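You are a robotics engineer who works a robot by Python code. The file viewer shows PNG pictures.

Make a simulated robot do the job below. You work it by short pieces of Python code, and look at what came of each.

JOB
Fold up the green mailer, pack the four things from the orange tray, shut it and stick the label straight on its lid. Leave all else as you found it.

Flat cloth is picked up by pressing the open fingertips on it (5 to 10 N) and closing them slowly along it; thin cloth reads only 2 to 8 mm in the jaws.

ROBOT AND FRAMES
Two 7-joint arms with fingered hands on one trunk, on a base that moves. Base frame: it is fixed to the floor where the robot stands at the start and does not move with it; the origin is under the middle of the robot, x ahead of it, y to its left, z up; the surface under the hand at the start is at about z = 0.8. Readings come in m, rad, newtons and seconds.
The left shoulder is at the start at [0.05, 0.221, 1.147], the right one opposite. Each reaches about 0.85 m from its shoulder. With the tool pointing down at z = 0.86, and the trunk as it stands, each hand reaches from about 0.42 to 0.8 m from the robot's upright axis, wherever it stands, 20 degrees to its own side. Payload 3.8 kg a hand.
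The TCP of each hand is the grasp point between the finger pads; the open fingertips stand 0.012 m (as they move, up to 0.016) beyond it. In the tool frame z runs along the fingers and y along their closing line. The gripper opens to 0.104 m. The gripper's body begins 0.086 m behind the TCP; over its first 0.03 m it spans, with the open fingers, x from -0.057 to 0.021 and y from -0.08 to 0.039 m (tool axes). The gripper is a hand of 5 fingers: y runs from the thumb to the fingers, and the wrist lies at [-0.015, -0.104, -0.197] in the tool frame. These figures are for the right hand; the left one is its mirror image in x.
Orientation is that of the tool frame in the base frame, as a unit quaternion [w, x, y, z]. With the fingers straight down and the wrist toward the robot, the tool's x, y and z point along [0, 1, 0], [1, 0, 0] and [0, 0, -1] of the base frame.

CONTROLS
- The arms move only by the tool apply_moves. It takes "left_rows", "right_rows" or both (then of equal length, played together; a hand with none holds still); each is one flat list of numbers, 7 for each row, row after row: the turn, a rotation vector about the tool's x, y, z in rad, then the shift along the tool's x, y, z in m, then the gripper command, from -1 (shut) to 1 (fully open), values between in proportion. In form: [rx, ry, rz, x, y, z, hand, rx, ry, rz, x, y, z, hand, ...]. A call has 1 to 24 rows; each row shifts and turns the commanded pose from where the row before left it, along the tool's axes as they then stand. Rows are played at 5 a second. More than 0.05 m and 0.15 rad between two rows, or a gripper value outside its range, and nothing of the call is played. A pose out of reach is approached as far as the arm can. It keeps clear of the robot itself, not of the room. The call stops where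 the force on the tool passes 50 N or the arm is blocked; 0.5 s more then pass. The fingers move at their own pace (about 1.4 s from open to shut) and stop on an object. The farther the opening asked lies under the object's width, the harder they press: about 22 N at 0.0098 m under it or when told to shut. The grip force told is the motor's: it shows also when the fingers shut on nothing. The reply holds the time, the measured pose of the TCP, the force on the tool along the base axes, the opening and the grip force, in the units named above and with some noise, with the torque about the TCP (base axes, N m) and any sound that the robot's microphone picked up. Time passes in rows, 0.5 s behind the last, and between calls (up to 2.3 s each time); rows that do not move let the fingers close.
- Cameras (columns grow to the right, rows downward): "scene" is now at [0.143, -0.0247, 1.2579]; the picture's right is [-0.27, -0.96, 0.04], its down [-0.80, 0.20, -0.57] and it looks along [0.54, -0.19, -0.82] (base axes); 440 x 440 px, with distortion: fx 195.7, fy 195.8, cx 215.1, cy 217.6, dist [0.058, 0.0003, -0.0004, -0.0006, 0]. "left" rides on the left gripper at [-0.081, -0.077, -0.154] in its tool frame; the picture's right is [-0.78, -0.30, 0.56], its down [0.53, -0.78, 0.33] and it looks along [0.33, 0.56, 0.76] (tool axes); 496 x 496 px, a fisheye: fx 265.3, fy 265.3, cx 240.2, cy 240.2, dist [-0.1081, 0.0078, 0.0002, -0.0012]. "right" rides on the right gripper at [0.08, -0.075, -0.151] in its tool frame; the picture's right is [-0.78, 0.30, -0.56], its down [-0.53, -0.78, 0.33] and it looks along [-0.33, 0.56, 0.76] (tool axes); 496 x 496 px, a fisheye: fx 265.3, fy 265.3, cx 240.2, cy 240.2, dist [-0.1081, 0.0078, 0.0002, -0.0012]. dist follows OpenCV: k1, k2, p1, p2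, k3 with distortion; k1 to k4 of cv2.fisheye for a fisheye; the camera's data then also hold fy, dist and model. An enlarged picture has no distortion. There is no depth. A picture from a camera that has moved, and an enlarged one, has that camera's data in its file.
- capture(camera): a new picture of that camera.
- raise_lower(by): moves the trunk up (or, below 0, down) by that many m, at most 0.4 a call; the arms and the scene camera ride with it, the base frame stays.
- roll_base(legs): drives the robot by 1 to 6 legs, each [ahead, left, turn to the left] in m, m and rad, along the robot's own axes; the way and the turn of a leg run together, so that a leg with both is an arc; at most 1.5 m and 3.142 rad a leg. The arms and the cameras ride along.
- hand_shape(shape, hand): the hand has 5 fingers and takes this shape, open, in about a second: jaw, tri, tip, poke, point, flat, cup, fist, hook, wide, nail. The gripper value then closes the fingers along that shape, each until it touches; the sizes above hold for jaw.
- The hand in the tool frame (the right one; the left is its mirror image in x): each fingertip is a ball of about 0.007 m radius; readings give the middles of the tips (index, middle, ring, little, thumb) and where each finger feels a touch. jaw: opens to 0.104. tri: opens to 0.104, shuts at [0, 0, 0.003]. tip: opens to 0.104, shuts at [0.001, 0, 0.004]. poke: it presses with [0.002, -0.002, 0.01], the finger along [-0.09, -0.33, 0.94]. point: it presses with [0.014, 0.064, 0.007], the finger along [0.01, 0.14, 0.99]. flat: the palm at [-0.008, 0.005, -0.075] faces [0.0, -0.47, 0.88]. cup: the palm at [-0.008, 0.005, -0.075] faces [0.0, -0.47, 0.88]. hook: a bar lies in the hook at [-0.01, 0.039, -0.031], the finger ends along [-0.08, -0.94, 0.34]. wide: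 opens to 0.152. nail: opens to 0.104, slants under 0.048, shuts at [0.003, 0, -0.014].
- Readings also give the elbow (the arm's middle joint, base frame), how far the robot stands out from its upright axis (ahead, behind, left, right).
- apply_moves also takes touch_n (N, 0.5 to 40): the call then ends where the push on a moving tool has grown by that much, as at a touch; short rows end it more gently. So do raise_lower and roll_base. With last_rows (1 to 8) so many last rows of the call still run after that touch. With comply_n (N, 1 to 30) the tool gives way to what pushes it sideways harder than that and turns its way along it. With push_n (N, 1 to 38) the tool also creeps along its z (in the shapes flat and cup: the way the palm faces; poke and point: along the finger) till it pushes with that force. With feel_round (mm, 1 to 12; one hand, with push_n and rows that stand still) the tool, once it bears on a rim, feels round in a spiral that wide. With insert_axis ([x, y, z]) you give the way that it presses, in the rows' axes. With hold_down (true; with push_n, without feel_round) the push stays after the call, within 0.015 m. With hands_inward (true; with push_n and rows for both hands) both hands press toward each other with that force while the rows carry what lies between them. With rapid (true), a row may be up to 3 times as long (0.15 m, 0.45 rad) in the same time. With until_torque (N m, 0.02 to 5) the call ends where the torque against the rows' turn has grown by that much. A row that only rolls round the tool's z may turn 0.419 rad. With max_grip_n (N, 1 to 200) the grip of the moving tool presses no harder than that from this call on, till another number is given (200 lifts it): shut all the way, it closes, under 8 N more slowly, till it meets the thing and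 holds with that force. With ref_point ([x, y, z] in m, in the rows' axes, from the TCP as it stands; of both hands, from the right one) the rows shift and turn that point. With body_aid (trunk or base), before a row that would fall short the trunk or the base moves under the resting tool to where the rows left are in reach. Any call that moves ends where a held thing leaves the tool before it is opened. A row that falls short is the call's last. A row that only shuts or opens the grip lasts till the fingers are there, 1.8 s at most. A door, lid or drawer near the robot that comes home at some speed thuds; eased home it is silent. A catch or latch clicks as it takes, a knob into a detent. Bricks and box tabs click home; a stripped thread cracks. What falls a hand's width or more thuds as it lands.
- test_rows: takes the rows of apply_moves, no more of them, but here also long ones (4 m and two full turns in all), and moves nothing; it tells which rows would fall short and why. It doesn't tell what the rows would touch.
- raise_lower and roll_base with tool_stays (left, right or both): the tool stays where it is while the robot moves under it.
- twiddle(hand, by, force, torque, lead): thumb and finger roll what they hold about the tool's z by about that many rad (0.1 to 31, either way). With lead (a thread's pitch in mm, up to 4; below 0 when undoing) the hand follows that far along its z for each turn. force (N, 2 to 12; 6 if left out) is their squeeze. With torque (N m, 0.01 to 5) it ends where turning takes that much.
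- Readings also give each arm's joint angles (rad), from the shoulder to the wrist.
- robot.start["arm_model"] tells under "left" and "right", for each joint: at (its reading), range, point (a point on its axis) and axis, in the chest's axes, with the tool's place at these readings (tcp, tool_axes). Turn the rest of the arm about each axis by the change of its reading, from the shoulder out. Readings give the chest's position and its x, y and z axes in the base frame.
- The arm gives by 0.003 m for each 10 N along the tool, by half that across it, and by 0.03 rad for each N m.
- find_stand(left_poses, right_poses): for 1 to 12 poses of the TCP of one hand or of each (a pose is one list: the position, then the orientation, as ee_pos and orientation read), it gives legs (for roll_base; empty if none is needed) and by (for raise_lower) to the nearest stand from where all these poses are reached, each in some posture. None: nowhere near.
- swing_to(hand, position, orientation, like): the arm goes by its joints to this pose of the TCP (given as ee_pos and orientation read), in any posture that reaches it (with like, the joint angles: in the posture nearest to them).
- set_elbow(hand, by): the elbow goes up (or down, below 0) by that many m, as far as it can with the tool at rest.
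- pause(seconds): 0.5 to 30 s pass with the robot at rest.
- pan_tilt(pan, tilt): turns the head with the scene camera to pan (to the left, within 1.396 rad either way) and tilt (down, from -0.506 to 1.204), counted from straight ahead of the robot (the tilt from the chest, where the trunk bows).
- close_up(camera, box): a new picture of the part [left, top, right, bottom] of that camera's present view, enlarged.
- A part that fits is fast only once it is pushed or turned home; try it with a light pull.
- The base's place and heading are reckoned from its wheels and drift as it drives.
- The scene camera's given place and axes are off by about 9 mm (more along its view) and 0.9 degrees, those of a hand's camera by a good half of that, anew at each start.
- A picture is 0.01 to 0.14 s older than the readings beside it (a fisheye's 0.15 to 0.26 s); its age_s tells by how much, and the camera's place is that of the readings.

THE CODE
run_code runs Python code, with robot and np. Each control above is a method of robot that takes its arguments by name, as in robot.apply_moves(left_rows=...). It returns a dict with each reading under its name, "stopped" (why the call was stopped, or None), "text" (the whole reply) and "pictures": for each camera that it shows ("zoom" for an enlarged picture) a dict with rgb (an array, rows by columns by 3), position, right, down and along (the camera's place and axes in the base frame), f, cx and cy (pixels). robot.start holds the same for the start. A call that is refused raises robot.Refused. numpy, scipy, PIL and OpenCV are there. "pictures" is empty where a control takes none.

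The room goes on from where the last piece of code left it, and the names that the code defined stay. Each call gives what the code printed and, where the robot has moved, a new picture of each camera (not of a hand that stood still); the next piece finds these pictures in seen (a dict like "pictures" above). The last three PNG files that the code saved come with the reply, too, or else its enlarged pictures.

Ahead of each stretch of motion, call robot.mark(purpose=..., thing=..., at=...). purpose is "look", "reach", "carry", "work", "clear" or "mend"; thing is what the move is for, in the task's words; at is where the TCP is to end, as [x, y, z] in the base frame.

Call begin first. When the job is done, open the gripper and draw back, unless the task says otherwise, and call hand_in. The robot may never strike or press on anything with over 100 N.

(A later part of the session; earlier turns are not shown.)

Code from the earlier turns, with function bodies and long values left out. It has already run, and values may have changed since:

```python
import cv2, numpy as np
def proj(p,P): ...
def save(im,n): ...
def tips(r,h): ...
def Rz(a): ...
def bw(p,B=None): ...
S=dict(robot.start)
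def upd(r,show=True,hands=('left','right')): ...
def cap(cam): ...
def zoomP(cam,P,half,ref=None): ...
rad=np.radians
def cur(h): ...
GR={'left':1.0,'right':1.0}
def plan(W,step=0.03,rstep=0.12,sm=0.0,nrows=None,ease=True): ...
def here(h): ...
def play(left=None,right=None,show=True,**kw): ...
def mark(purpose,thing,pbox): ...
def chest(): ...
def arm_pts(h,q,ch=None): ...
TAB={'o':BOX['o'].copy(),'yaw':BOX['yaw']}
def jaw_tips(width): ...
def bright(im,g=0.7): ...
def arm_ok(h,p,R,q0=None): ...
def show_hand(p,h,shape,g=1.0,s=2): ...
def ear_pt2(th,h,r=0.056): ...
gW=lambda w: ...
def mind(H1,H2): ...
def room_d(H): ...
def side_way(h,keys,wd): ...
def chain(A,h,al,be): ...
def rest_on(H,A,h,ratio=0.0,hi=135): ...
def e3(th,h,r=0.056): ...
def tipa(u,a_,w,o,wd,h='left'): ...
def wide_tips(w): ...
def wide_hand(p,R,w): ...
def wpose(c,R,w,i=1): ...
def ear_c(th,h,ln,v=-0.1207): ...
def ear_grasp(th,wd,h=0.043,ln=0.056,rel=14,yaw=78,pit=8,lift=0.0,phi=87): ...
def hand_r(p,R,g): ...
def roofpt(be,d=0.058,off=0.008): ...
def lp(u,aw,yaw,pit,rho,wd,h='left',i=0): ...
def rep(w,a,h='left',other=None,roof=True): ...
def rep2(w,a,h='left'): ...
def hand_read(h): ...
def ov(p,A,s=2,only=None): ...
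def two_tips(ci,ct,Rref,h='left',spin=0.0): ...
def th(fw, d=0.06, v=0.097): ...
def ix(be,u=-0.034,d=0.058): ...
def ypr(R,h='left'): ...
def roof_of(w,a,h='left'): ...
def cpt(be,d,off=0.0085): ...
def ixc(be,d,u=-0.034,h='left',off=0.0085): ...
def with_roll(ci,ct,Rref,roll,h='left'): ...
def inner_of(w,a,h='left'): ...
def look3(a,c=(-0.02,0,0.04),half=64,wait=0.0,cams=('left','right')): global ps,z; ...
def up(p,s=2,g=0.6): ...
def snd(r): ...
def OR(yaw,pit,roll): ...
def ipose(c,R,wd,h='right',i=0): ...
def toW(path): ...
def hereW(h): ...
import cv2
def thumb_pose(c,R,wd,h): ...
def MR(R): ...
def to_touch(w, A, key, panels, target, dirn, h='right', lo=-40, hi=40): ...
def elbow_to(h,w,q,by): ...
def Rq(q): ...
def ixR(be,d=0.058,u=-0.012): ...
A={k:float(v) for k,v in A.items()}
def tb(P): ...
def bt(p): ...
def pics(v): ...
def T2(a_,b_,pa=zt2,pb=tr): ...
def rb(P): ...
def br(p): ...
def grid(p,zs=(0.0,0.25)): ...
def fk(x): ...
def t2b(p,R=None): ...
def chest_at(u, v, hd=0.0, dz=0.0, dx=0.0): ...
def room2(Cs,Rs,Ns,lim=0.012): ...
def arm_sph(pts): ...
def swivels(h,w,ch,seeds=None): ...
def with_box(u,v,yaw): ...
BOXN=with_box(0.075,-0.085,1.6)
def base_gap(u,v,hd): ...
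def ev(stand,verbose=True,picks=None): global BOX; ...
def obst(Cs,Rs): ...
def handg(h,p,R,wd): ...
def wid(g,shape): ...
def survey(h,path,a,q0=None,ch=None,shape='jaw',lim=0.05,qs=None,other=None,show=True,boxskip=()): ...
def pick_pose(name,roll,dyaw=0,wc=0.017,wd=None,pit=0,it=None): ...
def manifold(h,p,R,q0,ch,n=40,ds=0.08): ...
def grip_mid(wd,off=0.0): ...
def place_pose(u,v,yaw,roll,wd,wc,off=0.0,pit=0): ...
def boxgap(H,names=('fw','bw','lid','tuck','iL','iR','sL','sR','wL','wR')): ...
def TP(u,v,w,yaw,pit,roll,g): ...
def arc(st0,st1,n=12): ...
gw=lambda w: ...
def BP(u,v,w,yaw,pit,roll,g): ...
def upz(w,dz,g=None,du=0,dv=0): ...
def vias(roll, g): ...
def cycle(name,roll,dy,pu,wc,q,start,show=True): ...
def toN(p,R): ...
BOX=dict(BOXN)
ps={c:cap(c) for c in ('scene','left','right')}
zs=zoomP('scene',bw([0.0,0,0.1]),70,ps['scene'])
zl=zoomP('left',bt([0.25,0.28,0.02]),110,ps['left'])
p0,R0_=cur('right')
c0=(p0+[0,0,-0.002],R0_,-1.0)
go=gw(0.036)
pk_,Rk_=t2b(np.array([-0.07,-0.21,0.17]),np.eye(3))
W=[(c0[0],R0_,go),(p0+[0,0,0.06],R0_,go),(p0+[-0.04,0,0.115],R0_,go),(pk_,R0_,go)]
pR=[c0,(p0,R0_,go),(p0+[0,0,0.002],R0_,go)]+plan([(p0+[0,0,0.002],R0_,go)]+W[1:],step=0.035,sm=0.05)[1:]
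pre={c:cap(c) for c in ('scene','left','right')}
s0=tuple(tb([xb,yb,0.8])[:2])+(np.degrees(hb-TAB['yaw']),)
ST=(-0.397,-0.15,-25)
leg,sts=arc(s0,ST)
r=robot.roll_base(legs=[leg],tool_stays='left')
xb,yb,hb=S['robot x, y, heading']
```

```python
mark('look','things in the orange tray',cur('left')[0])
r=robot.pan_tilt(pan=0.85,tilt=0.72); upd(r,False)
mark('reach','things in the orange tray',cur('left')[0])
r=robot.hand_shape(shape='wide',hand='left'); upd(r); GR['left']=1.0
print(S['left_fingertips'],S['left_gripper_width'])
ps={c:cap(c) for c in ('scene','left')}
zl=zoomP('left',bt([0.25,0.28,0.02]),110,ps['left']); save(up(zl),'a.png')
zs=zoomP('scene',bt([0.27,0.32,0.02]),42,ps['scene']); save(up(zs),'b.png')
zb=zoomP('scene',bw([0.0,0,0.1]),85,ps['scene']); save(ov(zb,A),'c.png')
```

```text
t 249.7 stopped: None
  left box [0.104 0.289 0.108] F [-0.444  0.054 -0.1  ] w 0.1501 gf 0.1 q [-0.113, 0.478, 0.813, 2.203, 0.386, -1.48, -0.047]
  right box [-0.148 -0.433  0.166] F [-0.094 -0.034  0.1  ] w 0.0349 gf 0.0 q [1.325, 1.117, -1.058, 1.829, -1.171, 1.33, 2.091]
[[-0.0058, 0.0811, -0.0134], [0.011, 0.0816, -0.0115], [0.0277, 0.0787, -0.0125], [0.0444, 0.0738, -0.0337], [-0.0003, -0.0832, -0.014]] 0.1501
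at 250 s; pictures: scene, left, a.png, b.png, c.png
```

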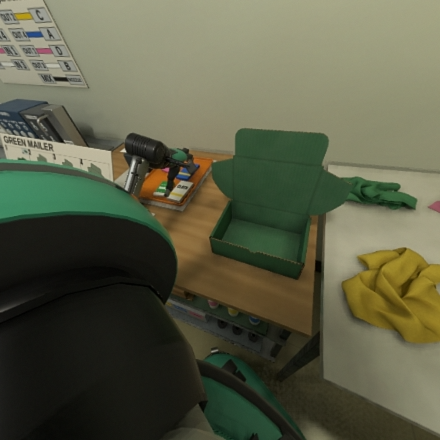

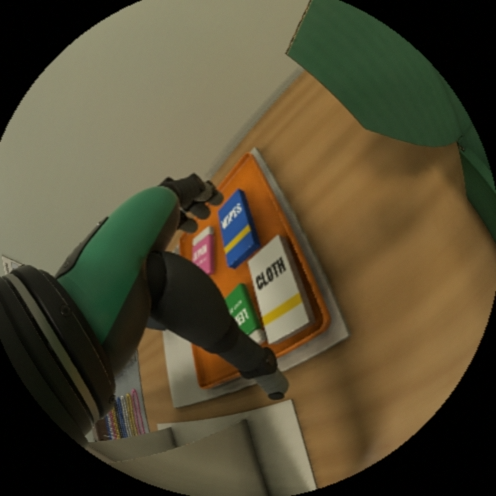

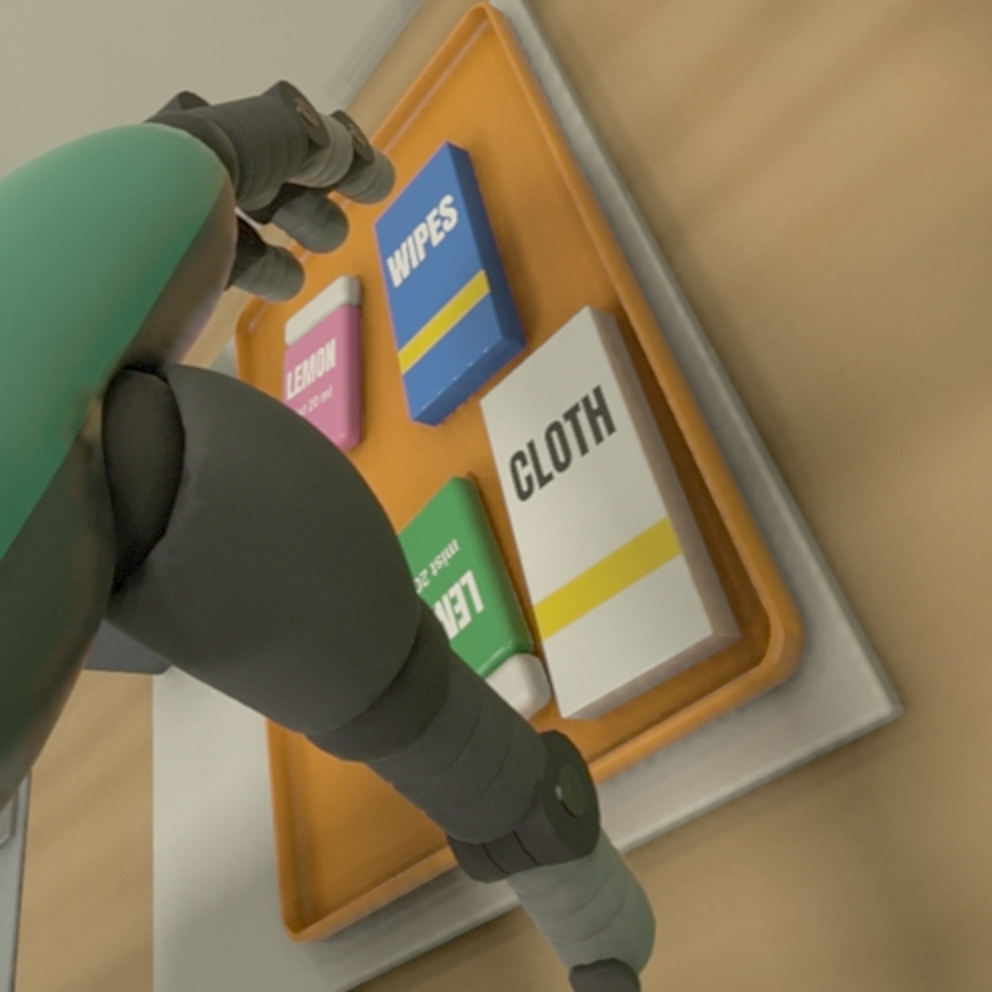

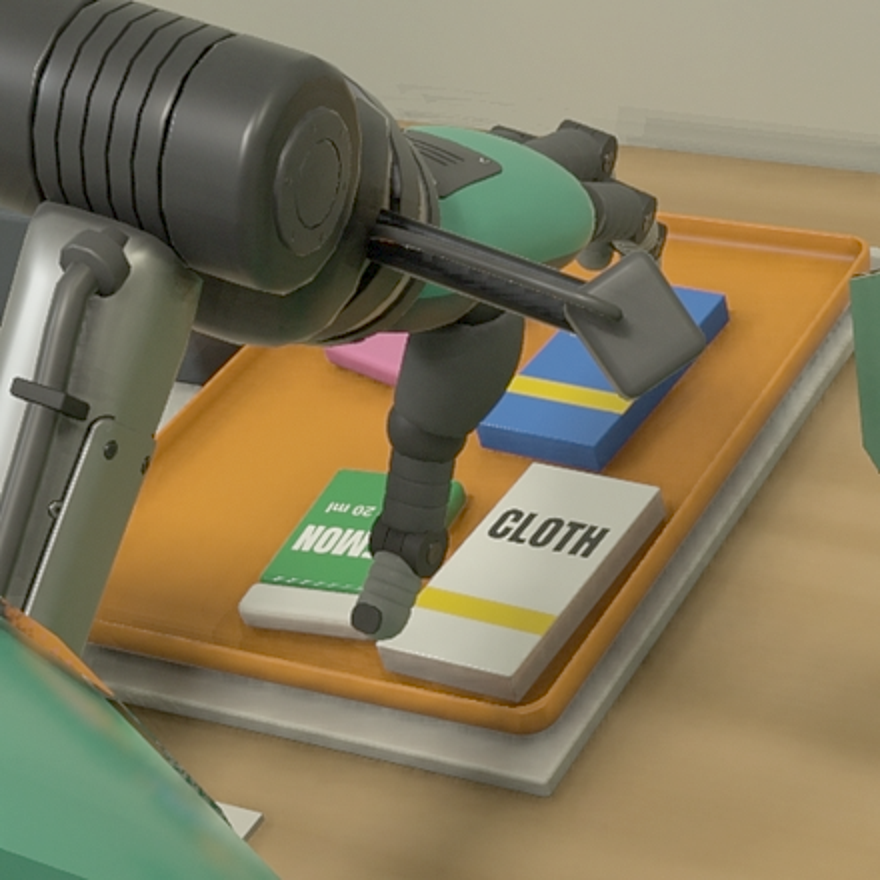

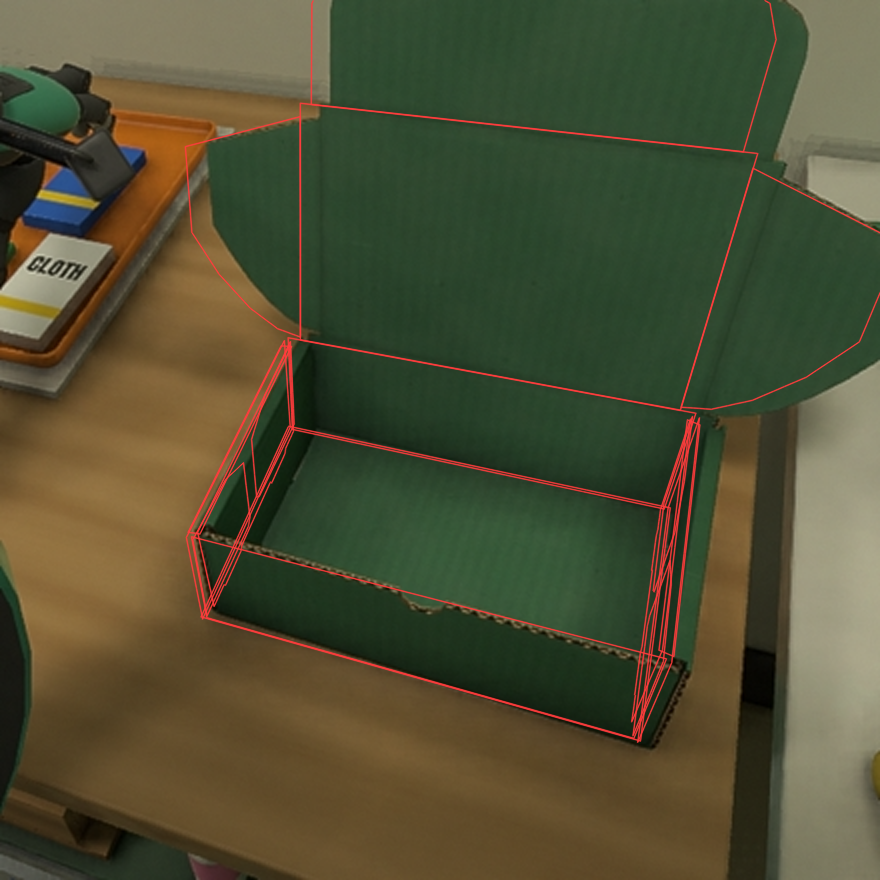

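```python
def tv(p,ur,vr,w,res=0.0004,fr=None):
    us=np.arange(ur[1],ur[0],-res); vs=np.arange(vr[1],vr[0],-res)
    U,V=np.meshgrid(us,vs,indexing='ij'); P=np.stack([U.ravel(),V.ravel(),np.full(U.size,w)],1)
    uv=proj(p,(fr or bt)(P)).reshape(U.shape+(2,)).astype(np.float32)
    return cv2.remap(p['rgb'],uv[...,0],uv[...,1],cv2.INTER_CUBIC)
def grid(im,ur,vr,res=0.0004,st=0.02):
    im=im.copy()
    for u in np.arange(np.ceil(ur[0]/st)*st,ur[1],st):
        y=int(round((ur[1]-u)/res)); im[y:y+1,::3]=(255,255,255); cv2.putText(im,'%.2f'%u,(2,y-2),0,0.4,(255,255,0),1)
    for v in np.arange(np.ceil(vr[0]/st)*st,vr[1],st):
        x=int(round((vr[1]-v)/res)); im[::3,x:x+1]=(255,255,255); cv2.putText(im,'%.2f'%v,(x+2,12),0,0.4,(255,255,0),1)
    return im
ur,vr=(0.11,0.43),(0.17,0.44)
a=tv(pre['zl'],ur,vr,0.023); b=tv(zl,ur,vr,0.023); c=tv(zs,ur,vr,0.023)
ga,gb=[cv2.GaussianBlur(cv2.cvtColor(x,cv2.COLOR_RGB2GRAY),(0,0),1.5).astype(np.float32) for x in (a,b)]
for nm,(u,v,hw) in {'cloth':(0.235,0.25,45),'stripe':(0.18,0.235,40),'wipes':(0.30,0.28,40),'corner':(0.135,0.2,40),'far':(0.38,0.25,45)}.items():
    y,x=int((ur[1]-u)/0.0004),int((vr[1]-v)/0.0004); t=ga[y-hw:y+hw,x-hw:x+hw]; y0=max(y-hw-25,0); x0=max(x-hw-25,0); s=gb[y0:y+hw+25,x0:x+hw+25]
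    m=cv2.matchTemplate(s,t,cv2.TM_CCOEFF_NORMED); j,i=np.unravel_index(m.argmax(),m.shape); print(nm,'du,dv mm',-(j+y0-(y-hw))*0.4,-(i+x0-(x-hw))*0.4,round(float(m.max()),2))
save(np.hstack([grid(bright(b),ur,vr),grid(bright(c),ur,vr)]),'a.png')
```

```text
Traceback (most recent call last):
  File "code230", line 15, in <module>
    a=tv(pre['zl'],ur,vr,0.023); b=tv(zl,ur,vr,0.023); c=tv(zs,ur,vr,0.023)
  File "code230", line 5, in tv
    uv=proj(p,(fr or bt)(P)).reshape(U.shape+(2,)).astype(np.float32)
              ~~~~~~~~~~^^^
  File "code200", line 4, in bt
    def bt(p): return TAB['o']+Rz(TAB['yaw'])@np.array(p,float)
                               ~~~~~~~~~~~~~~^~~~~~~~~~~~~~~~~~
ValueError: matmul: Input operand 1 has a mismatch in its core dimension 0, with gufunc signature (n?,k),(k,m?)->(n?,m?) (size 540000 is different from 3)
at 250 s; pictures: none, as the robot has not moved
```

```python
def bt(p): return TAB['o']+np.array(p,float)@Rz(TAB['yaw']).T
a=tv(pre['zl'],ur,vr,0.023); b=tv(zl,ur,vr,0.023); c=tv(zs,ur,vr,0.023)
ga,gb=[cv2.GaussianBlur(cv2.cvtColor(x,cv2.COLOR_RGB2GRAY),(0,0),1.5).astype(np.float32) for x in (a,b)]
for nm,(u,v,hw) in {'cloth':(0.235,0.25,45),'stripe':(0.18,0.235,40),'wipes':(0.30,0.28,40),'corner':(0.14,0.2,40),'far':(0.38,0.25,45)}.items():
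    y,x=int((ur[1]-u)/0.0004),int((vr[1]-v)/0.0004); t=ga[y-hw:y+hw,x-hw:x+hw]; y0=max(y-hw-25,0); x0=max(x-hw-25,0); s=gb[y0:y+hw+25,x0:x+hw+25]
    m=cv2.matchTemplate(s,t,cv2.TM_CCOEFF_NORMED); j,i=np.unravel_index(m.argmax(),m.shape); print(nm,'du,dv mm',-(j+y0-(y-hw))*0.4,-(i+x0-(x-hw))*0.4,round(float(m.max()),2))
save(np.hstack([grid(bright(b),ur,vr),grid(bright(c),ur,vr)]),'a.png')
```

```text
cloth du,dv mm 2.8000000000000003 -7.2 0.99
stripe du,dv mm 2.8000000000000003 -6.4 1.0
wipes du,dv mm 2.8000000000000003 0.0 1.0
corner du,dv mm 2.4000000000000004 -6.0 0.99
far du,dv mm 2.4000000000000004 -8.4 1.0
at 250 s; pictures: a.png
```

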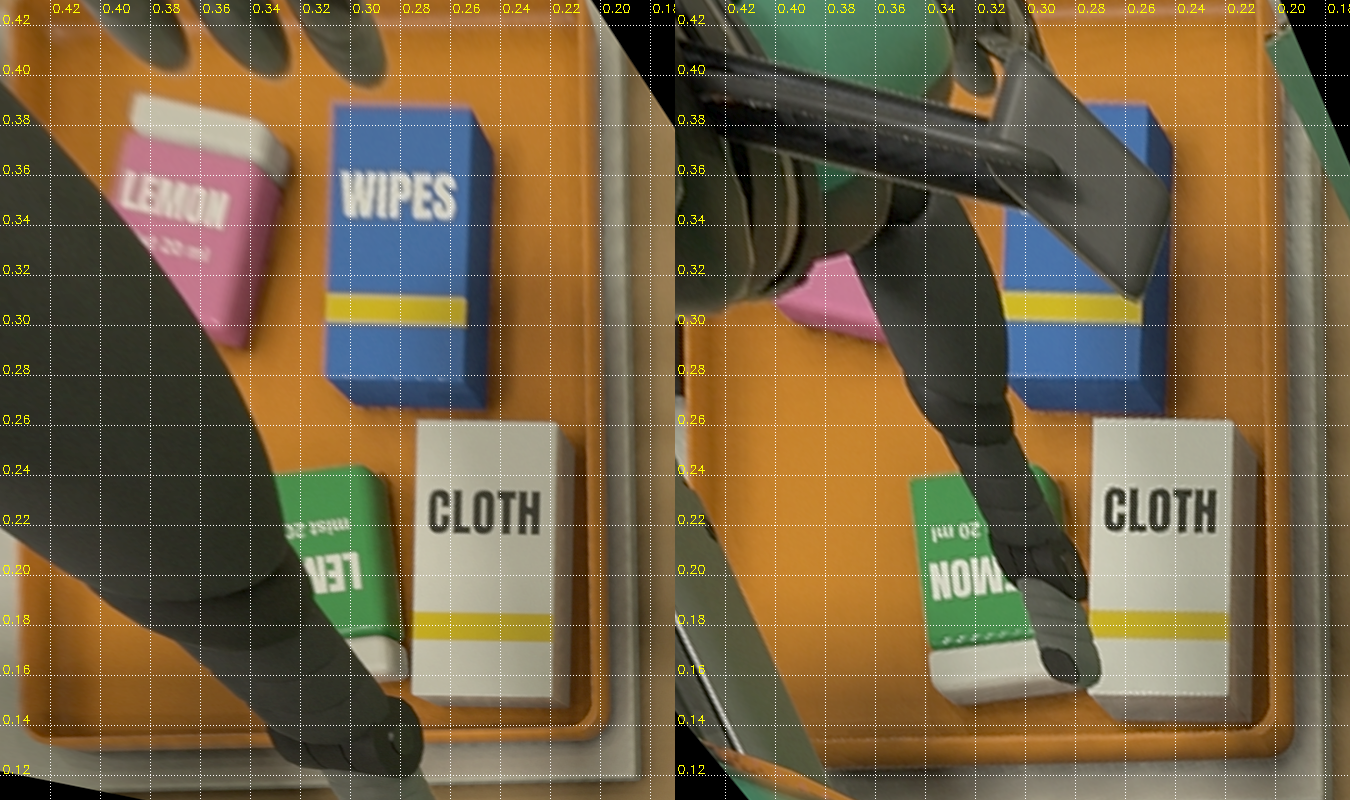

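```python
ITW={'wipes':(0.3338,0.2808,-1.2,0.1095),'cloth':(0.2065,0.246,-1,0.110),'green':(0.200,0.315,6,0.083),'pink':(0.346,0.368,-12,0.085)}
ITW={k:(bt([v[0],v[1],0]),TAB['yaw']+rad(v[2]),v[3]) for k,v in ITW.items()}
print('cams',tb(zl['position']),tb(zs['position']))
cl,cs=tb(zl['position']),tb(zs['position'])
def thick(c,k,top,bot): return (top-bot)*(c[2]-0.023)/((top-c[k])-(top-bot))
print('thick wipes',thick(cl,0,0.279,0.267),thick(cl,1,0.254,0.2455),thick(cs,0,0.279,0.2665),'cloth',thick(cl,1,0.2185,0.2115),thick(cs,0,0.152,0.141),thick(cs,1,0.218,0.2085))
def drift(P0,d,dl):
    global TAB,BOX
    w0=bt([P0[0],P0[1],0]); w1=bt([P0[0]+d[0],P0[1]+d[1],0]); f=lambda F:{'o':w1+Rz(rad(dl))@(F['o']-w0),'yaw':F['yaw']+rad(dl)}
    TAB,BOX=f(TAB),f(BOX)
drift((0.22,0.24),(0.0027,-0.0069),-0.57)
ITEM={k:(tb(v[0])[0],tb(v[0])[1],np.degrees(v[1]-TAB['yaw']),v[2]) for k,v in ITW.items()}; print(ITEM)
ps['right']=cap('right')
save(ov(zb,A),'a.png'); save(ov(ps['left'],A),'b.png')
zr=zoomP('right',bw([0.02,0,0.1]),85,ps['right']); save(ov(zr,A),'c.png')
```

```text
cams [0.074 0.093 0.224] [-0.269 -0.149  0.488]
thick wipes 0.012512923134842084 0.011251788022644761 0.010851159244124537 cloth 0.01193389954922755 0.012471414839093795 0.012340624704210434
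{'wipes': (np.float64(0.3306199725078997), np.float64(0.28880288600432846), np.float64(-0.629999999999999), 0.1095), 'cloth': (np.float64(0.2036724697089707), np.float64(0.25273820060273516), np.float64(-0.4300000000000019), 0.11), 'green': (np.float64(0.19648636468741912), np.float64(0.32167012277685736), np.float64(6.570000000000002), 0.083), 'pink': (np.float64(0.34195188465259463), np.float64(0.376119939133399), np.float64(-11.430000000000005), 0.085)}
at 250 s; pictures: a.png, b.png, c.png
```

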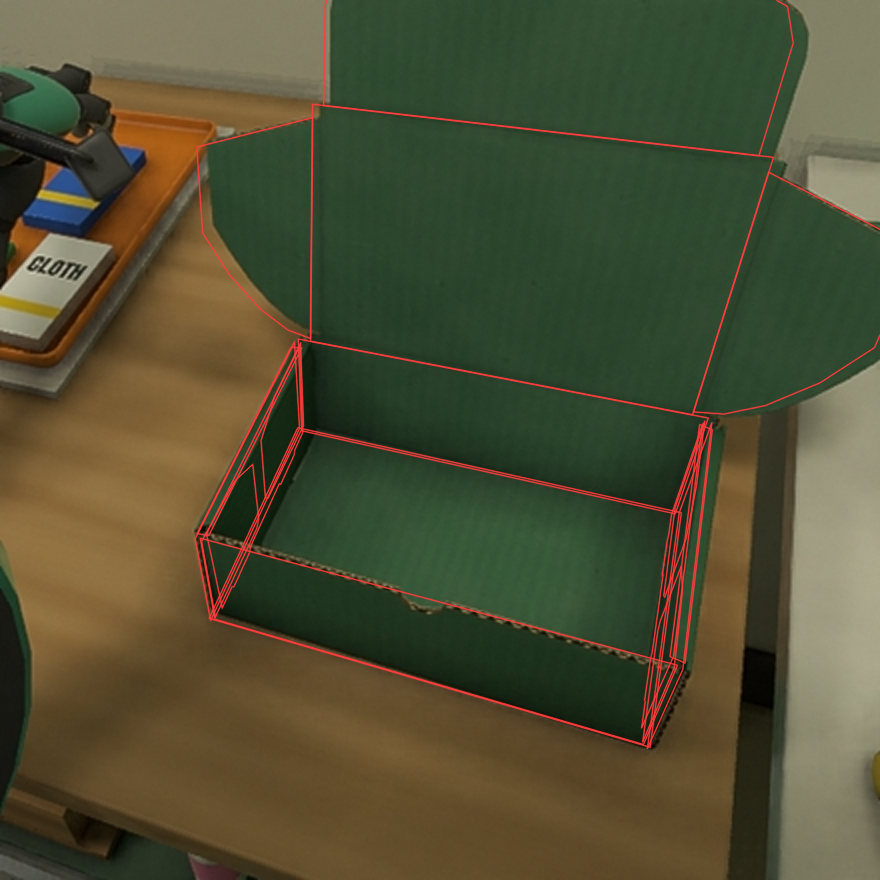

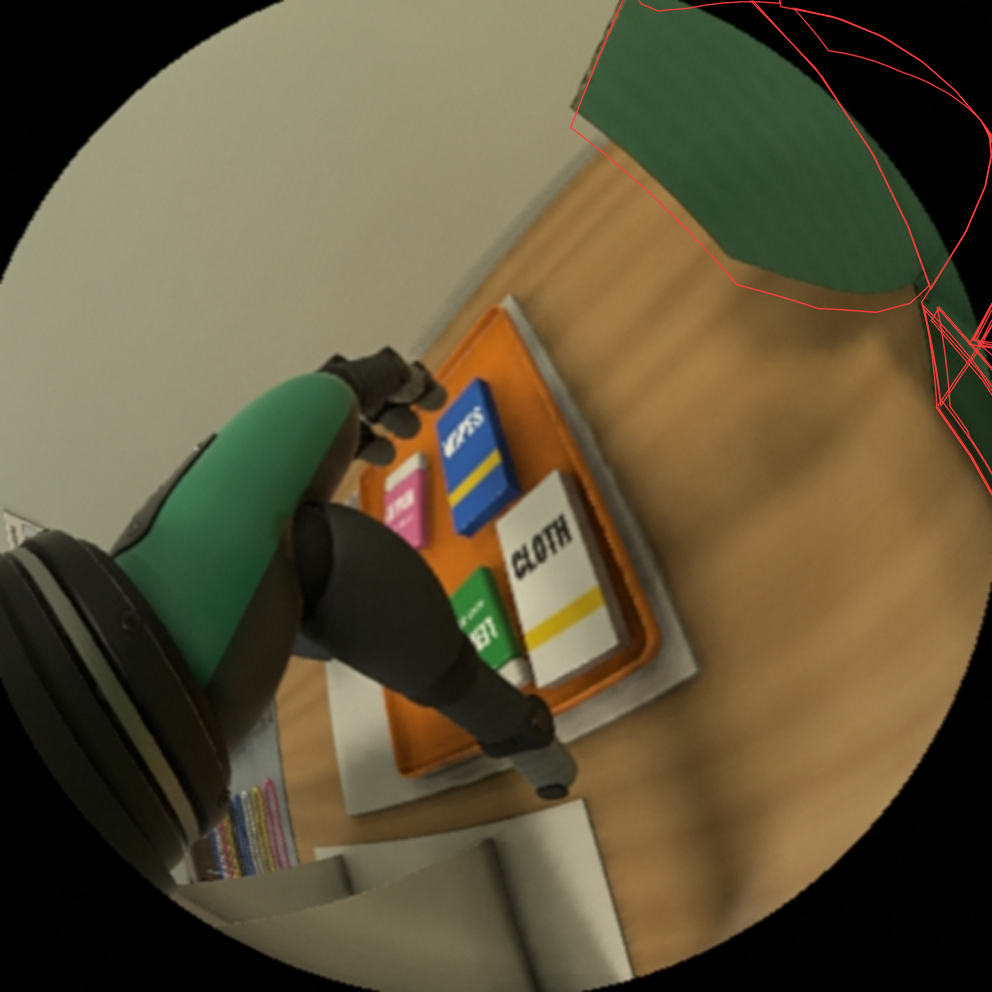

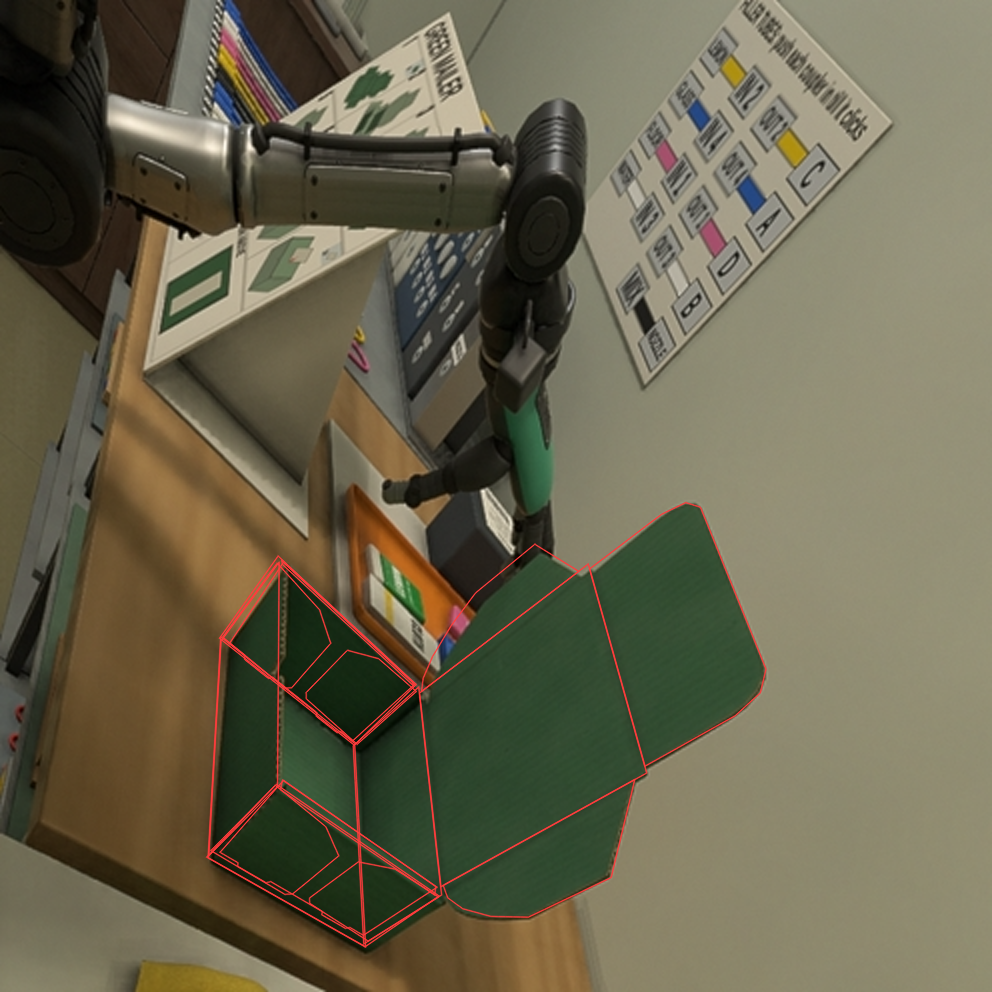

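```python
BOX={'o':bw([0,-0.002,0]),'yaw':BOX['yaw']-rad(0.6)}; A['wL']=-4; AP=dict(A)
_WT={0.0986:[[0.0058,0.059,0.0029],[-0.0109,0.0586,0.0043],[-0.0277,0.0589,0.0002],[-0.0421,0.0533,-0.0179],[0.0003,-0.0586,0.0017]],
     0.1501:[[0.0058,0.0811,-0.0134],[-0.011,0.0816,-0.0115],[-0.0277,0.0787,-0.0125],[-0.0444,0.0738,-0.0337],[0.0003,-0.0832,-0.014]]}
def wide_tips(w):
    ks=sorted(_WT); X=np.array([_WT[k] for k in ks]).reshape(len(ks),-1)
    return np.array([np.interp(w,ks,X[:,i]) for i in range(15)]).reshape(5,3)
def LT(wd): return (wide_tips(wd) if wd>0.1 else jaw_tips(wd))*[-1,1,1]
def grip_mid(wd):
    T=LT(wd); return 0.5*(T[0]+T[4])+np.array([0.005,0,0])
def item_pose(c,yaw,roll,wd,wc,off,pit=0.0):
    """c: item centre (2), the index/thumb tip centres come to height wc"""
    R=OR(yaw,pit,roll); T=LT(wd); side=Rz(rad(yaw))@np.array([0,1,0]); m=R@grip_mid(wd); p=np.array([c[0],c[1],0])-off*side-m
    p[2]=wc-min((R@T[0])[2],(R@T[4])[2]); return p,R
PK={'wipes':dict(roll=10,off=-0.002,dy=0,pu=-0.028,wc=0.0085),'cloth':dict(roll=14,off=0.005,dy=0,pu=0.031,wc=0.0085),
    'green':dict(roll=15,off=0.004,dy=0,pu=0.030,wc=0.0205),'pink':dict(roll=13,off=-0.002,dy=0,pu=-0.027,wc=0.0205)}
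def pick_of(n,wc=0.0185):
    u,v,yw,L=ITEM[n]; k=PK[n]; return t2b(*item_pose((u,v),yw+k['dy'],k['roll'],L,wc,k['off'],k.get('pit',0)))
def place_of(n):
    k=PK[n]; return item_pose((k['pu'],k.get('pv',0.0)),-90,k['roll'],ITEM[n][3],k['wc'],k['off'],k.get('pit',0))
def reach_path(n,start,go):
    pk=pick_of(n)+(go,); roll=PK[n]['roll']
    return [start,upz(start,0.06),BP(start[0][0]*0.6,0.0,0.115,-88,0,6,start[2])]+vias(roll,go)[::-1]+[upz(pk,0.055),pk]
def carry_path(n,pk):
    g=pk[2]; pl=place_of(n)+(g,); roll=PK[n]['roll']
    return [pk,upz(pk,0.055)]+vias(roll,g)+[BP(pl[0][0]*0.6,0.0,0.115,-88,0,6,g),upz(pl,0.06),pl]
q=None; st=None
for n in ('wipes','cloth','green','pink'):
    L=ITEM[n][3]; go=gw(L+0.014); pk=pick_of(n)
    W=[here('left'),upz(pk+(go,),0.055),pk+(go,)] if st is None else reach_path(n,st,go)
    print(n,'reach'); Q=survey('left',plan(W,step=0.04,rstep=0.14,sm=0.05),AP,q0=q,shape='wide',lim=0.03,boxskip=('base',))[0]
    W=carry_path(n,pk+(gw(L),)); print(n,'carry'); Q=survey('left',plan(W,step=0.04,rstep=0.14,sm=0.05),AP,q0=Q[-1],shape='wide',lim=0.03,boxskip=('base',))[0]
    q=Q[-1]; st=W[-1][:2]+(go,)
```

```text
wipes reach
  n 7 ikerr 0.1 margins [1.04 0.88 1.75 0.31 2.32 0.52 2.75] qend [ 0.42  0.81  0.44  1.14  0.53 -1.13 -0.25] elbow [-0.091  0.196  0.167]
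    bench:index 12@7 card:forearm 25@5
wipes carry
  n 20 ikerr 0.1 margins [0.96 0.89 1.58 0.16 1.56 0.24 2.11] qend [-0.17  0.57  0.21  2.28  1.05 -1.41 -0.89] elbow [-0.23   0.197  0.104]
    bench:index -2@20 wL:ring 7@11 fw:thumb 9@20 lid:little 12@13 card:forearm 16@4 iR:middle 29@19 sL:index 30@12
cloth reach
  n 17 ikerr 0.0 margins [0.94 0.9  1.58 0.16 1.55 0.25 2.11] qend [-0.09  0.56  0.71  1.86  0.43 -1.31 -0.09] elbow [-0.213  0.2    0.109]
    bench:index 2@0 wL:little 4@8 fw:thumb 9@0 lid:little 10@7 iR:middle 24@0 iL:thumb 26@1 sR:middle 27@2 efR:middle 28@0 sL:thumb 30@2
cloth carry
  n 17 ikerr 0.0 margins [0.93 0.91 1.58 0.23 1.53 0.27 2.07] qend [-0.05  0.66  0.15  2.15  1.07 -1.33 -0.93] elbow [-0.193  0.201  0.114]
    bench:index -2@17 wL:ring 8@8 bw:little 9@17 lid:little 12@10 iR:middle 29@16
green reach
  n 18 ikerr 0.0 margins [0.9  0.93 1.57 0.23 1.52 0.3  2.07] qend [-0.13  0.63  0.81  1.75  0.45 -1.28 -0.08] elbow [-0.214  0.218  0.123]
    card:forearm -2@16 bench:index 2@0 wL:little 9@8 bw:little 9@0 lid:little 13@1 card:wrist 17@15 iR:middle 24@0 iL:thumb 26@1 sL:middle 27@7 ebR:middle 27@0 sR:middle 28@2 oL:index 28@8 ebL:thumb 30@0
green carry
  n 18 ikerr 0.0 margins [0.89 0.93 1.57 0.23 1.5  0.31 2.12] qend [-0.06  0.72  0.16  2.18  1.1  -1.3  -0.89] elbow [-0.187  0.214  0.126]
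    card:forearm -3@2 bench:index 7@0 bw:little 9@18 lid:little 12@17 wL:little 13@10 card:wrist 17@3 sL:middle 26@11 iL:middle 27@11 oL:middle 28@11
pink reach
  n 21 ikerr 0.1 margins [0.85 0.95 1.57 0.23 1.49 0.34 2.12] qend [ 0.67  1.04  0.17  0.63  0.95 -0.95 -0.76] elbow [-0.06   0.22   0.235]
    card:forearm -38@18 bench:index 8@21 wL:little 8@8 bw:little 10@0 lid:little 12@1 card:wrist 23@14 sL:middle 25@7 iL:middle 26@7 oL:middle 28@7
pink carry
  n 21 ikerr 0.2 margins [0.73 1.02 1.54 0.12 1.4  0.46 2.24] qend [-0.28  0.91  0.2   2.34  1.16 -1.13 -0.73] elbow [-0.199  0.261  0.172]
    card:forearm -33@3 bench:index 7@0 fw:thumb 11@21 wL:little 13@13 lid:little 20@15 card:wrist 23@7 sL:index 25@14 iL:index 26@14 oL:middle 27@14
at 250 s; pictures: none, as the robot has not moved
```

```python
import time
VI=np.array([[0.115,0.205,0.10,-20,0,10],[0.0,0.22,0.11,-55,0,3],[-0.005,0.10,0.115,-82,0,3]],float)
def vias(roll,g): return [TP(*VI[0],g),BP(*VI[1],g),BP(*VI[2],g)]
def whole(q,names=('wipes','cloth','green','pink'),show=False):
    st=None; out={}
    for n in names:
        L=ITEM[n][3]; go=gw(L+0.014); pk=pick_of(n)
        W=[here('left'),upz(pk+(go,),0.055),pk+(go,)] if st is None else reach_path(n,st,go)
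        o1=survey('left',plan(W,step=0.04,rstep=0.14,sm=0.05),AP,q0=q,shape='wide',lim=0.03,boxskip=('base',),show=show)
        W=carry_path(n,pk+(gw(L),)); o2=survey('left',plan(W,step=0.04,rstep=0.14,sm=0.05),AP,q0=o1[0][-1],shape='wide',lim=0.03,boxskip=('base',),show=show)
        q=o2[0][-1]; st=W[-1][:2]+(go,); f=lambda k:min(o1[1][k][0],o2[1][k][0])*1000
        print('  %-6s card %.0f/%.0f bench %.0f wing %.0f lid %.0f block %.0f ik %.1f'%(n,f('card/a'),f('card/h'),f('bench/a'),f('wL/h'),f('lid/h'),f('block/h'),max(o1[2],o2[2])*1000),np.minimum(o1[3],o2[3]).round(2),tb(bw(arm_pts('left',o1[0][-1])[2][3])))
PK['pink'].update(roll=16,dy=4); PK['green'].update(roll=16)
p,R=cur('left'); t0=time.time()
for q0 in manifold('left',p,R,S['left_joint angles'],chest(),n=5,ds=0.2)[1:6]:
    print(q0.round(2),tb(bw(arm_pts('left',q0)[2][3]))); whole(q0)
print(time.time()-t0)
```

```text
[ 0.31  0.13  0.9   2.21  0.09 -1.6  -0.52] [-0.171  0.056  0.064]
  wipes  card 21/25 bench 24 wing 19 lid 23 block 117 ik 0.1 [1.05 0.53 1.5  0.16 1.66 0.   1.97] [-0.057  0.117  0.147]
  cloth  card 29/31 bench 38 wing 14 lid 13 block 159 ik 0.0 [1.05 0.71 1.54 0.16 1.65 0.   1.93] [-0.194  0.145  0.081]
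  green  card 4/11 bench 37 wing 21 lid 12 block 87 ik 0.0 [1.11 0.76 1.54 0.26 1.64 0.02 1.93] [-0.19   0.165  0.092]
  pink   card -11/12 bench 40 wing 19 lid 12 block 39 ik 0.1 [0.97 0.78 1.54 0.09 1.59 0.04 1.95] [-0.059  0.198  0.206]
[ 0.2   0.21  0.86  2.21  0.16 -1.59 -0.4 ] [-0.188  0.09   0.065]
  wipes  card 21/25 bench 32 wing 19 lid 23 block 117 ik 0.1 [1.05 0.61 1.52 0.16 1.66 0.   1.97] [-0.066  0.136  0.147]
  cloth  card 29/31 bench 38 wing 14 lid 13 block 159 ik 0.0 [1.05 0.71 1.54 0.16 1.65 0.   1.93] [-0.194  0.145  0.081]
  green  card 4/11 bench 37 wing 21 lid 12 block 87 ik 0.0 [1.11 0.76 1.54 0.26 1.64 0.02 1.93] [-0.19   0.165  0.092]
  pink   card -11/12 bench 40 wing 19 lid 12 block 39 ik 0.1 [0.97 0.78 1.54 0.09 1.59 0.04 1.95] [-0.059  0.198  0.206]
[ 0.1   0.3   0.84  2.21  0.24 -1.56 -0.28] [-0.203  0.123  0.071]
  wipes  card 21/25 bench 40 wing 19 lid 23 block 117 ik 0.1 [1.05 0.7  1.54 0.16 1.66 0.   1.98] [-0.075  0.155  0.15 ]
  cloth  card 29/31 bench 38 wing 14 lid 13 block 159 ik 0.0 [1.05 0.72 1.54 0.16 1.65 0.   1.93] [-0.194  0.145  0.081]
  green  card 4/11 bench 38 wing 21 lid 12 block 87 ik 0.0 [1.11 0.76 1.54 0.26 1.64 0.03 1.93] [-0.19   0.166  0.092]
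  pink   card -11/12 bench 40 wing 19 lid 12 block 39 ik 0.1 [0.97 0.78 1.54 0.09 1.59 0.04 1.95] [-0.059  0.198  0.206]
[-0.    0.39  0.82  2.21  0.32 -1.53 -0.16] [-0.217  0.156  0.082]
  wipes  card 21/25 bench 49 wing 19 lid 23 block 117 ik 0.1 [1.02 0.79 1.54 0.16 1.59 0.09 2.03] [-0.083  0.176  0.156]
  cloth  card 29/31 bench 49 wing 14 lid 13 block 159 ik 0.0 [1.02 0.8  1.54 0.16 1.57 0.1  1.99] [-0.202  0.167  0.09 ]
  green  card 4/11 bench 51 wing 21 lid 12 block 87 ik 0.0 [1.01 0.82 1.54 0.26 1.56 0.13 1.99] [-0.2    0.187  0.102]
  pink   card -23/12 bench 57 wing 19 lid 12 block 39 ik 0.1 [0.91 0.84 1.54 0.09 1.49 0.16 2.02] [-0.064  0.208  0.212]
[-0.11  0.48  0.81  2.21  0.39 -1.49 -0.05] [-0.23   0.188  0.098]
  wipes  card 14/25 bench 75 wing 19 lid 23 block 117 ik 0.1 [0.92 0.87 1.54 0.16 1.49 0.23 2.12] [-0.091  0.196  0.167]
  cloth  card 29/31 bench 74 wing 14 lid 13 block 159 ik 0.0 [0.88 0.88 1.54 0.16 1.46 0.24 2.08] [-0.213  0.202  0.11 ]
  green  card -2/11 bench 82 wing 21 lid 12 block 87 ik 0.0 [0.84 0.91 1.53 0.26 1.43 0.29 2.08] [-0.215  0.223  0.127]
  pink   card -34/12 bench 94 wing 19 lid 12 block 39 ik 0.2 [0.68 0.94 1.5  0.09 1.32 0.34 2.14] [-0.072  0.227  0.228]
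14.206299304962158
at 250 s; pictures: none, as the robot has not moved
```

```python
def back(w,d,g=None,dv=0.0):
    return (w[0]-w[1][:,2]*d+[0,dv,0],w[1],w[2] if g is None else g)
def reach_path(n,start,go):
    pk=pick_of(n)+(go,); roll=PK[n]['roll']
    return [start,upz(start,0.06),BP(start[0][0]*0.6,0.0,0.115,-88,0,6,start[2])]+vias(roll,go)[::-1]+PK[n].get('via',lambda g:[])(go)+[back(pk,0.04),pk]
def carry_path(n,pk):
    g=pk[2]; pl=place_of(n)+(g,); roll=PK[n]['roll']
    return [pk,back(pk,0.04)]+PK[n].get('via',lambda g:[])(g)+vias(roll,g)+[BP(pl[0][0]*0.6,0.0,0.115,-88,0,6,g),upz(pl,0.06),pl]
VI=np.array([[0.12,0.19,0.095,-20,0,13],[-0.003,0.21,0.105,-55,0,4],[-0.005,0.10,0.115,-82,0,3]],float)
PK['green'].update(roll=23,off=0.007,pu=0.039,pit=-2,via=lambda g:[TP(0.19,0.265,0.07,0,0,22,g)])
PK['pink'].update(roll=25,dy=8,off=-0.005,pu=-0.018,pit=-2,via=lambda g:[TP(0.28,0.27,0.07,-3,0,22,g)])
PK['wipes'].update(roll=12)
for q0 in manifold('left',p,R,S['left_joint angles'],chest(),n=5,ds=0.2)[3:6]:
    print(q0.round(2),tb(bw(arm_pts('left',q0)[2][3]))); whole(q0)
```

```text
[ 0.1   0.3   0.84  2.21  0.24 -1.56 -0.28] [-0.203  0.123  0.071]
  wipes  card 37/43 bench 40 wing 18 lid 25 block 118 ik 0.1 [1.03 0.7  1.58 0.14 1.67 0.   1.95] [-0.077  0.155  0.147]
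  cloth  card 44/50 bench 38 wing 14 lid 13 block 159 ik 0.0 [1.03 0.71 1.58 0.14 1.66 0.   1.92] [-0.192  0.14   0.08 ]
  green  card 39/48 bench 37 wing 21 lid 9 block 93 ik 0.0 [1.1  0.74 1.58 0.21 1.65 0.02 1.91] [-0.188  0.165  0.093]
  pink   card 28/50 bench 40 wing 19 lid 9 block 37 ik 0.1 [0.92 0.75 1.58 0.03 1.61 0.04 1.91] [-0.063  0.189  0.191]
[-0.    0.39  0.82  2.21  0.32 -1.53 -0.16] [-0.217  0.156  0.082]
  wipes  card 37/43 bench 54 wing 18 lid 25 block 118 ik 0.1 [0.99 0.79 1.58 0.14 1.57 0.13 2.03] [-0.085  0.175  0.155]
  cloth  card 44/50 bench 53 wing 14 lid 13 block 159 ik 0.0 [0.99 0.8  1.58 0.14 1.55 0.13 2.01] [-0.203  0.169  0.091]
  green  card 30/48 bench 57 wing 21 lid 9 block 93 ik 0.0 [0.96 0.82 1.58 0.21 1.53 0.17 2.01] [-0.2    0.195  0.108]
  pink   card 14/50 bench 64 wing 19 lid 9 block 37 ik 0.1 [0.86 0.84 1.57 0.03 1.47 0.2  2.02] [-0.07   0.206  0.201]
[-0.11  0.48  0.81  2.21  0.39 -1.49 -0.05] [-0.23   0.188  0.098]
  wipes  card 26/43 bench 75 wing 18 lid 25 block 118 ik 0.1 [0.88 0.87 1.57 0.14 1.47 0.27 2.12] [-0.092  0.196  0.166]
  cloth  card 41/50 bench 81 wing 14 lid 13 block 159 ik 0.0 [0.84 0.89 1.57 0.14 1.44 0.29 2.11] [-0.214  0.205  0.112]
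  green  card 16/48 bench 89 wing 21 lid 9 block 93 ik 0.1 [0.78 0.93 1.56 0.21 1.39 0.34 2.11] [-0.211  0.232  0.137]
  pink   card -8/50 bench 110 wing 19 lid 9 block 37 ik 0.2 [0.62 0.96 1.52 0.03 1.29 0.41 2.17] [-0.077  0.228  0.222]
at 250 s; pictures: none, as the robot has not moved
```

```python
n='wipes'; L=ITEM[n][3]; go=gw(0.124); pk=pick_of(n)+(go,); hv=back(pk,0.03)
mark('reach','wipes',pk[0])
r=robot.set_elbow(hand='left',by=-0.032); upd(r,False); print(tb(S['left_elbow']),S['left_joint angles'])
pL=plan([here('left'),back(pk,0.06,dv=-0.01),hv],step=0.04,rstep=0.12,sm=0.05)
Q,b,e,_=survey('left',pL,AP,shape='wide',lim=0.04)
if b['card/a'][0]>0.02:
    r=play(left=pL); print(S['left_fingertips'],S['left_gripper_width'],tb(S['left_elbow']))
    robot.pause(seconds=0.5) if False else None
    ps={c:cap(c) for c in ('scene','left')}
    zl=zoomP('left',bt([ITEM[n][0],ITEM[n][1],0.02]),110,ps['left'])
    def show_item(p,n,im=None,s=2,w=0.023,wd=0.056):
        u,v,yw,L=ITEM[n]; P=np.array([[a*L/2,b*wd/2,0] for a,b in ((1,1),(1,-1),(-1,-1),(-1,1))])@Rz(rad(yw)).T+[u,v,w]
        im=up(p) if im is None else im; uv=(proj(p,bt(P))+0.5)*s-0.5
        cv2.polylines(im,[np.round(uv*8).astype(np.int32)],True,(255,0,0),1,cv2.LINE_AA,3)
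        for t in (proj(p,tips(S,'left'))+0.5)*s-0.5: cv2.circle(im,(int(t[0]),int(t[1])),3,(0,255,255),-1)
        return im
    save(show_item(zl,'cloth',show_item(zl,n)),'a.png')
```

```text
[-0.201  0.115  0.069] [0.122, 0.274, 0.845, 2.203, 0.229, -1.56, -0.305]
  n 7 ikerr 0.0 margins [1.28 0.68 1.72 0.32 2.61 0.45 2.59] qend [ 0.58  0.64  0.62  1.21  0.26 -1.27 -0.41] elbow [-0.072  0.15   0.154]
    wL:cam 24@3 bench:elbow 40@2
t 252.4 stopped: None
  left box [0.261 0.367 0.049] F [0.023 0.222 0.7  ] w 0.1248 gf 0.1 q [0.569, 0.641, 0.616, 1.223, 0.26, -1.267, -0.4]
  right box [-0.138 -0.428  0.166] F [ 0.197  0.609 -0.4  ] w 0.0349 gf 0.1 q [1.325, 1.117, -1.058, 1.829, -1.171, 1.33, 2.091]
  | left joints allow a turn about the tool's z of: [0.873, -1.745]
  err left [-0.937  1.658  0.988] mm 0.2 deg
[[-0.0051, 0.0683, -0.0026], [0.0113, 0.0684, -0.0021], [0.0267, 0.07, -0.0053], [0.0436, 0.0659, -0.0263], [0.0, -0.07, -0.0042]] 0.1248 [-0.078  0.15   0.151]
at 252 s; pictures: scene, left, a.png
```

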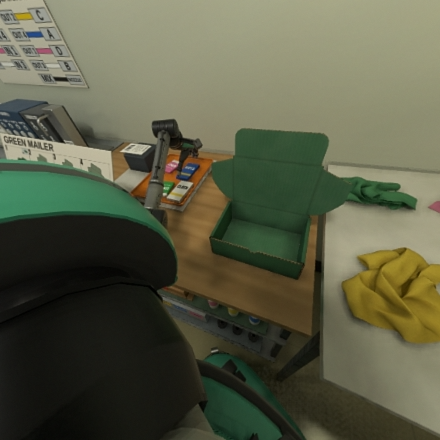

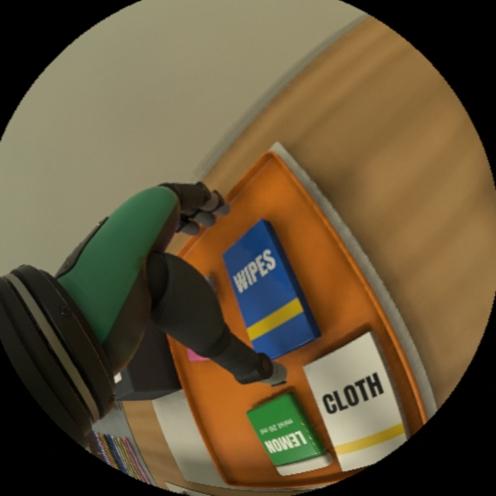

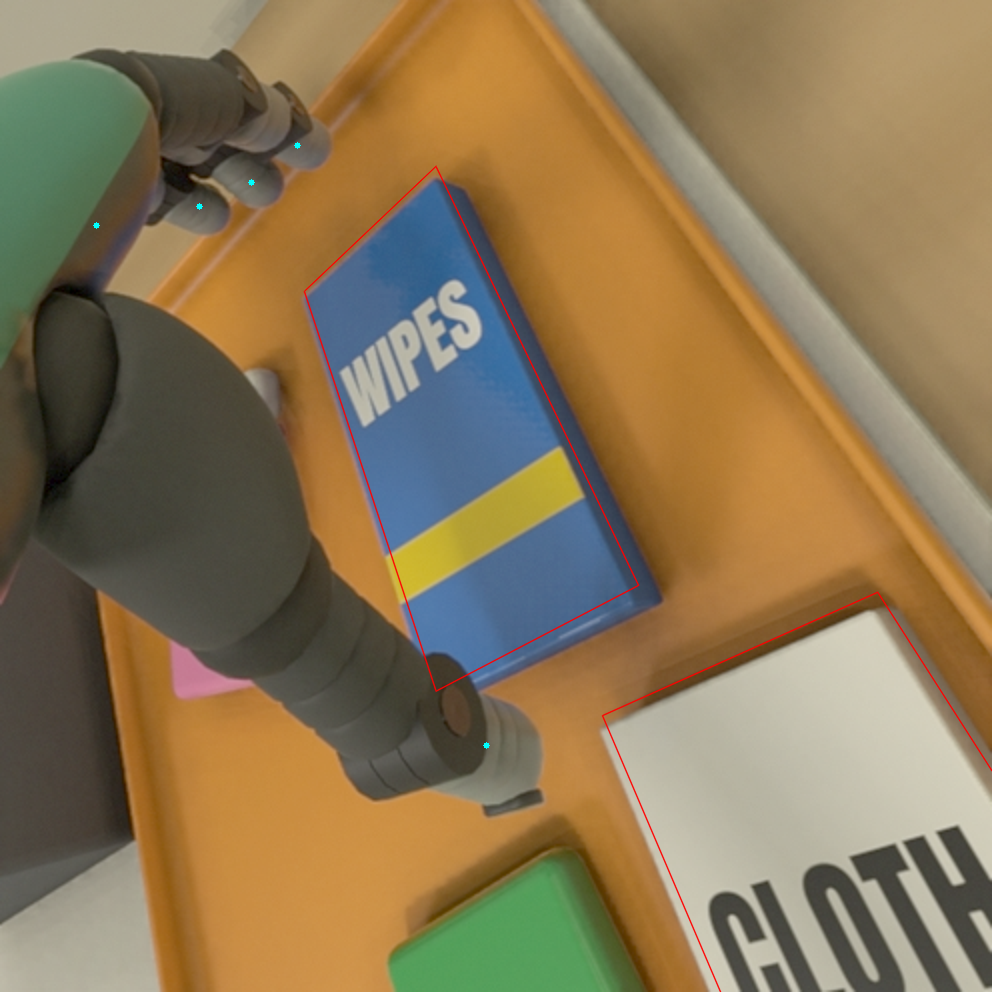

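```python
_WT[0.1248]=[[0.0051,0.0683,-0.0026],[-0.0113,0.0684,-0.0021],[-0.0267,0.07,-0.0053],[-0.0436,0.0659,-0.0263],[0.0,-0.07,-0.0042]]
for k in ITEM: ITEM[k]=(ITEM[k][0]-0.004,ITEM[k][1]+0.0015,ITEM[k][2],ITEM[k][3]-0.001)
pk=pick_of('wipes')+(go,)
pL=plan([here('left'),upz(pk,0.004),upz(pk,-0.008)],step=0.005,ease=False)
r=play(left=pL,touch_n=2.0); print(tb(tips(S,'left')),S['left_gripper_width'],r.get('left_touch'))
zl=zoomP('left',bt([ITEM[n][0],ITEM[n][1],0.02]),110); save(show_item(zl,'cloth',show_item(zl,n)),'a.png')
```

```text
t 254.6 stopped: stopped in row 8 (left hand): the force on the tool changed by as much as was asked; the commanded pose now lies on the row's line, as far along as the tool got
  left box [0.258 0.371 0.018] F [-0.503 -0.084  0.6  ] w 0.1244 gf 0.0 q [0.538, 0.625, 0.63, 1.173, 0.271, -1.196, -0.417]
  right box [-0.138 -0.428  0.166] F [-0.316 -0.013  1.   ] w 0.0349 gf 0.0 q [1.325, 1.117, -1.058, 1.829, -1.171, 1.33, 2.091]
  | left_touch: [[-0.0069, 0.0692, 0.003], -, -, -, -]
  | left joints allow a turn about the tool's z of: [0.873, -1.745]
  | stopped in row 8 (left hand): the force on the tool changed by as much as was asked; the commanded pose now lies on the row's line, as far along as the tool got
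  err left [-0.166 -1.99   5.145] mm 0.3 deg
[[0.396 0.281 0.018]
 [0.395 0.297 0.022]
 [0.397 0.313 0.028]
 [0.393 0.325 0.052]
 [0.257 0.288 0.022]] 0.1244 [[-0.0069, 0.0692, 0.003], None, None, None, None]
at 255 s; pictures: scene, left, a.png
```

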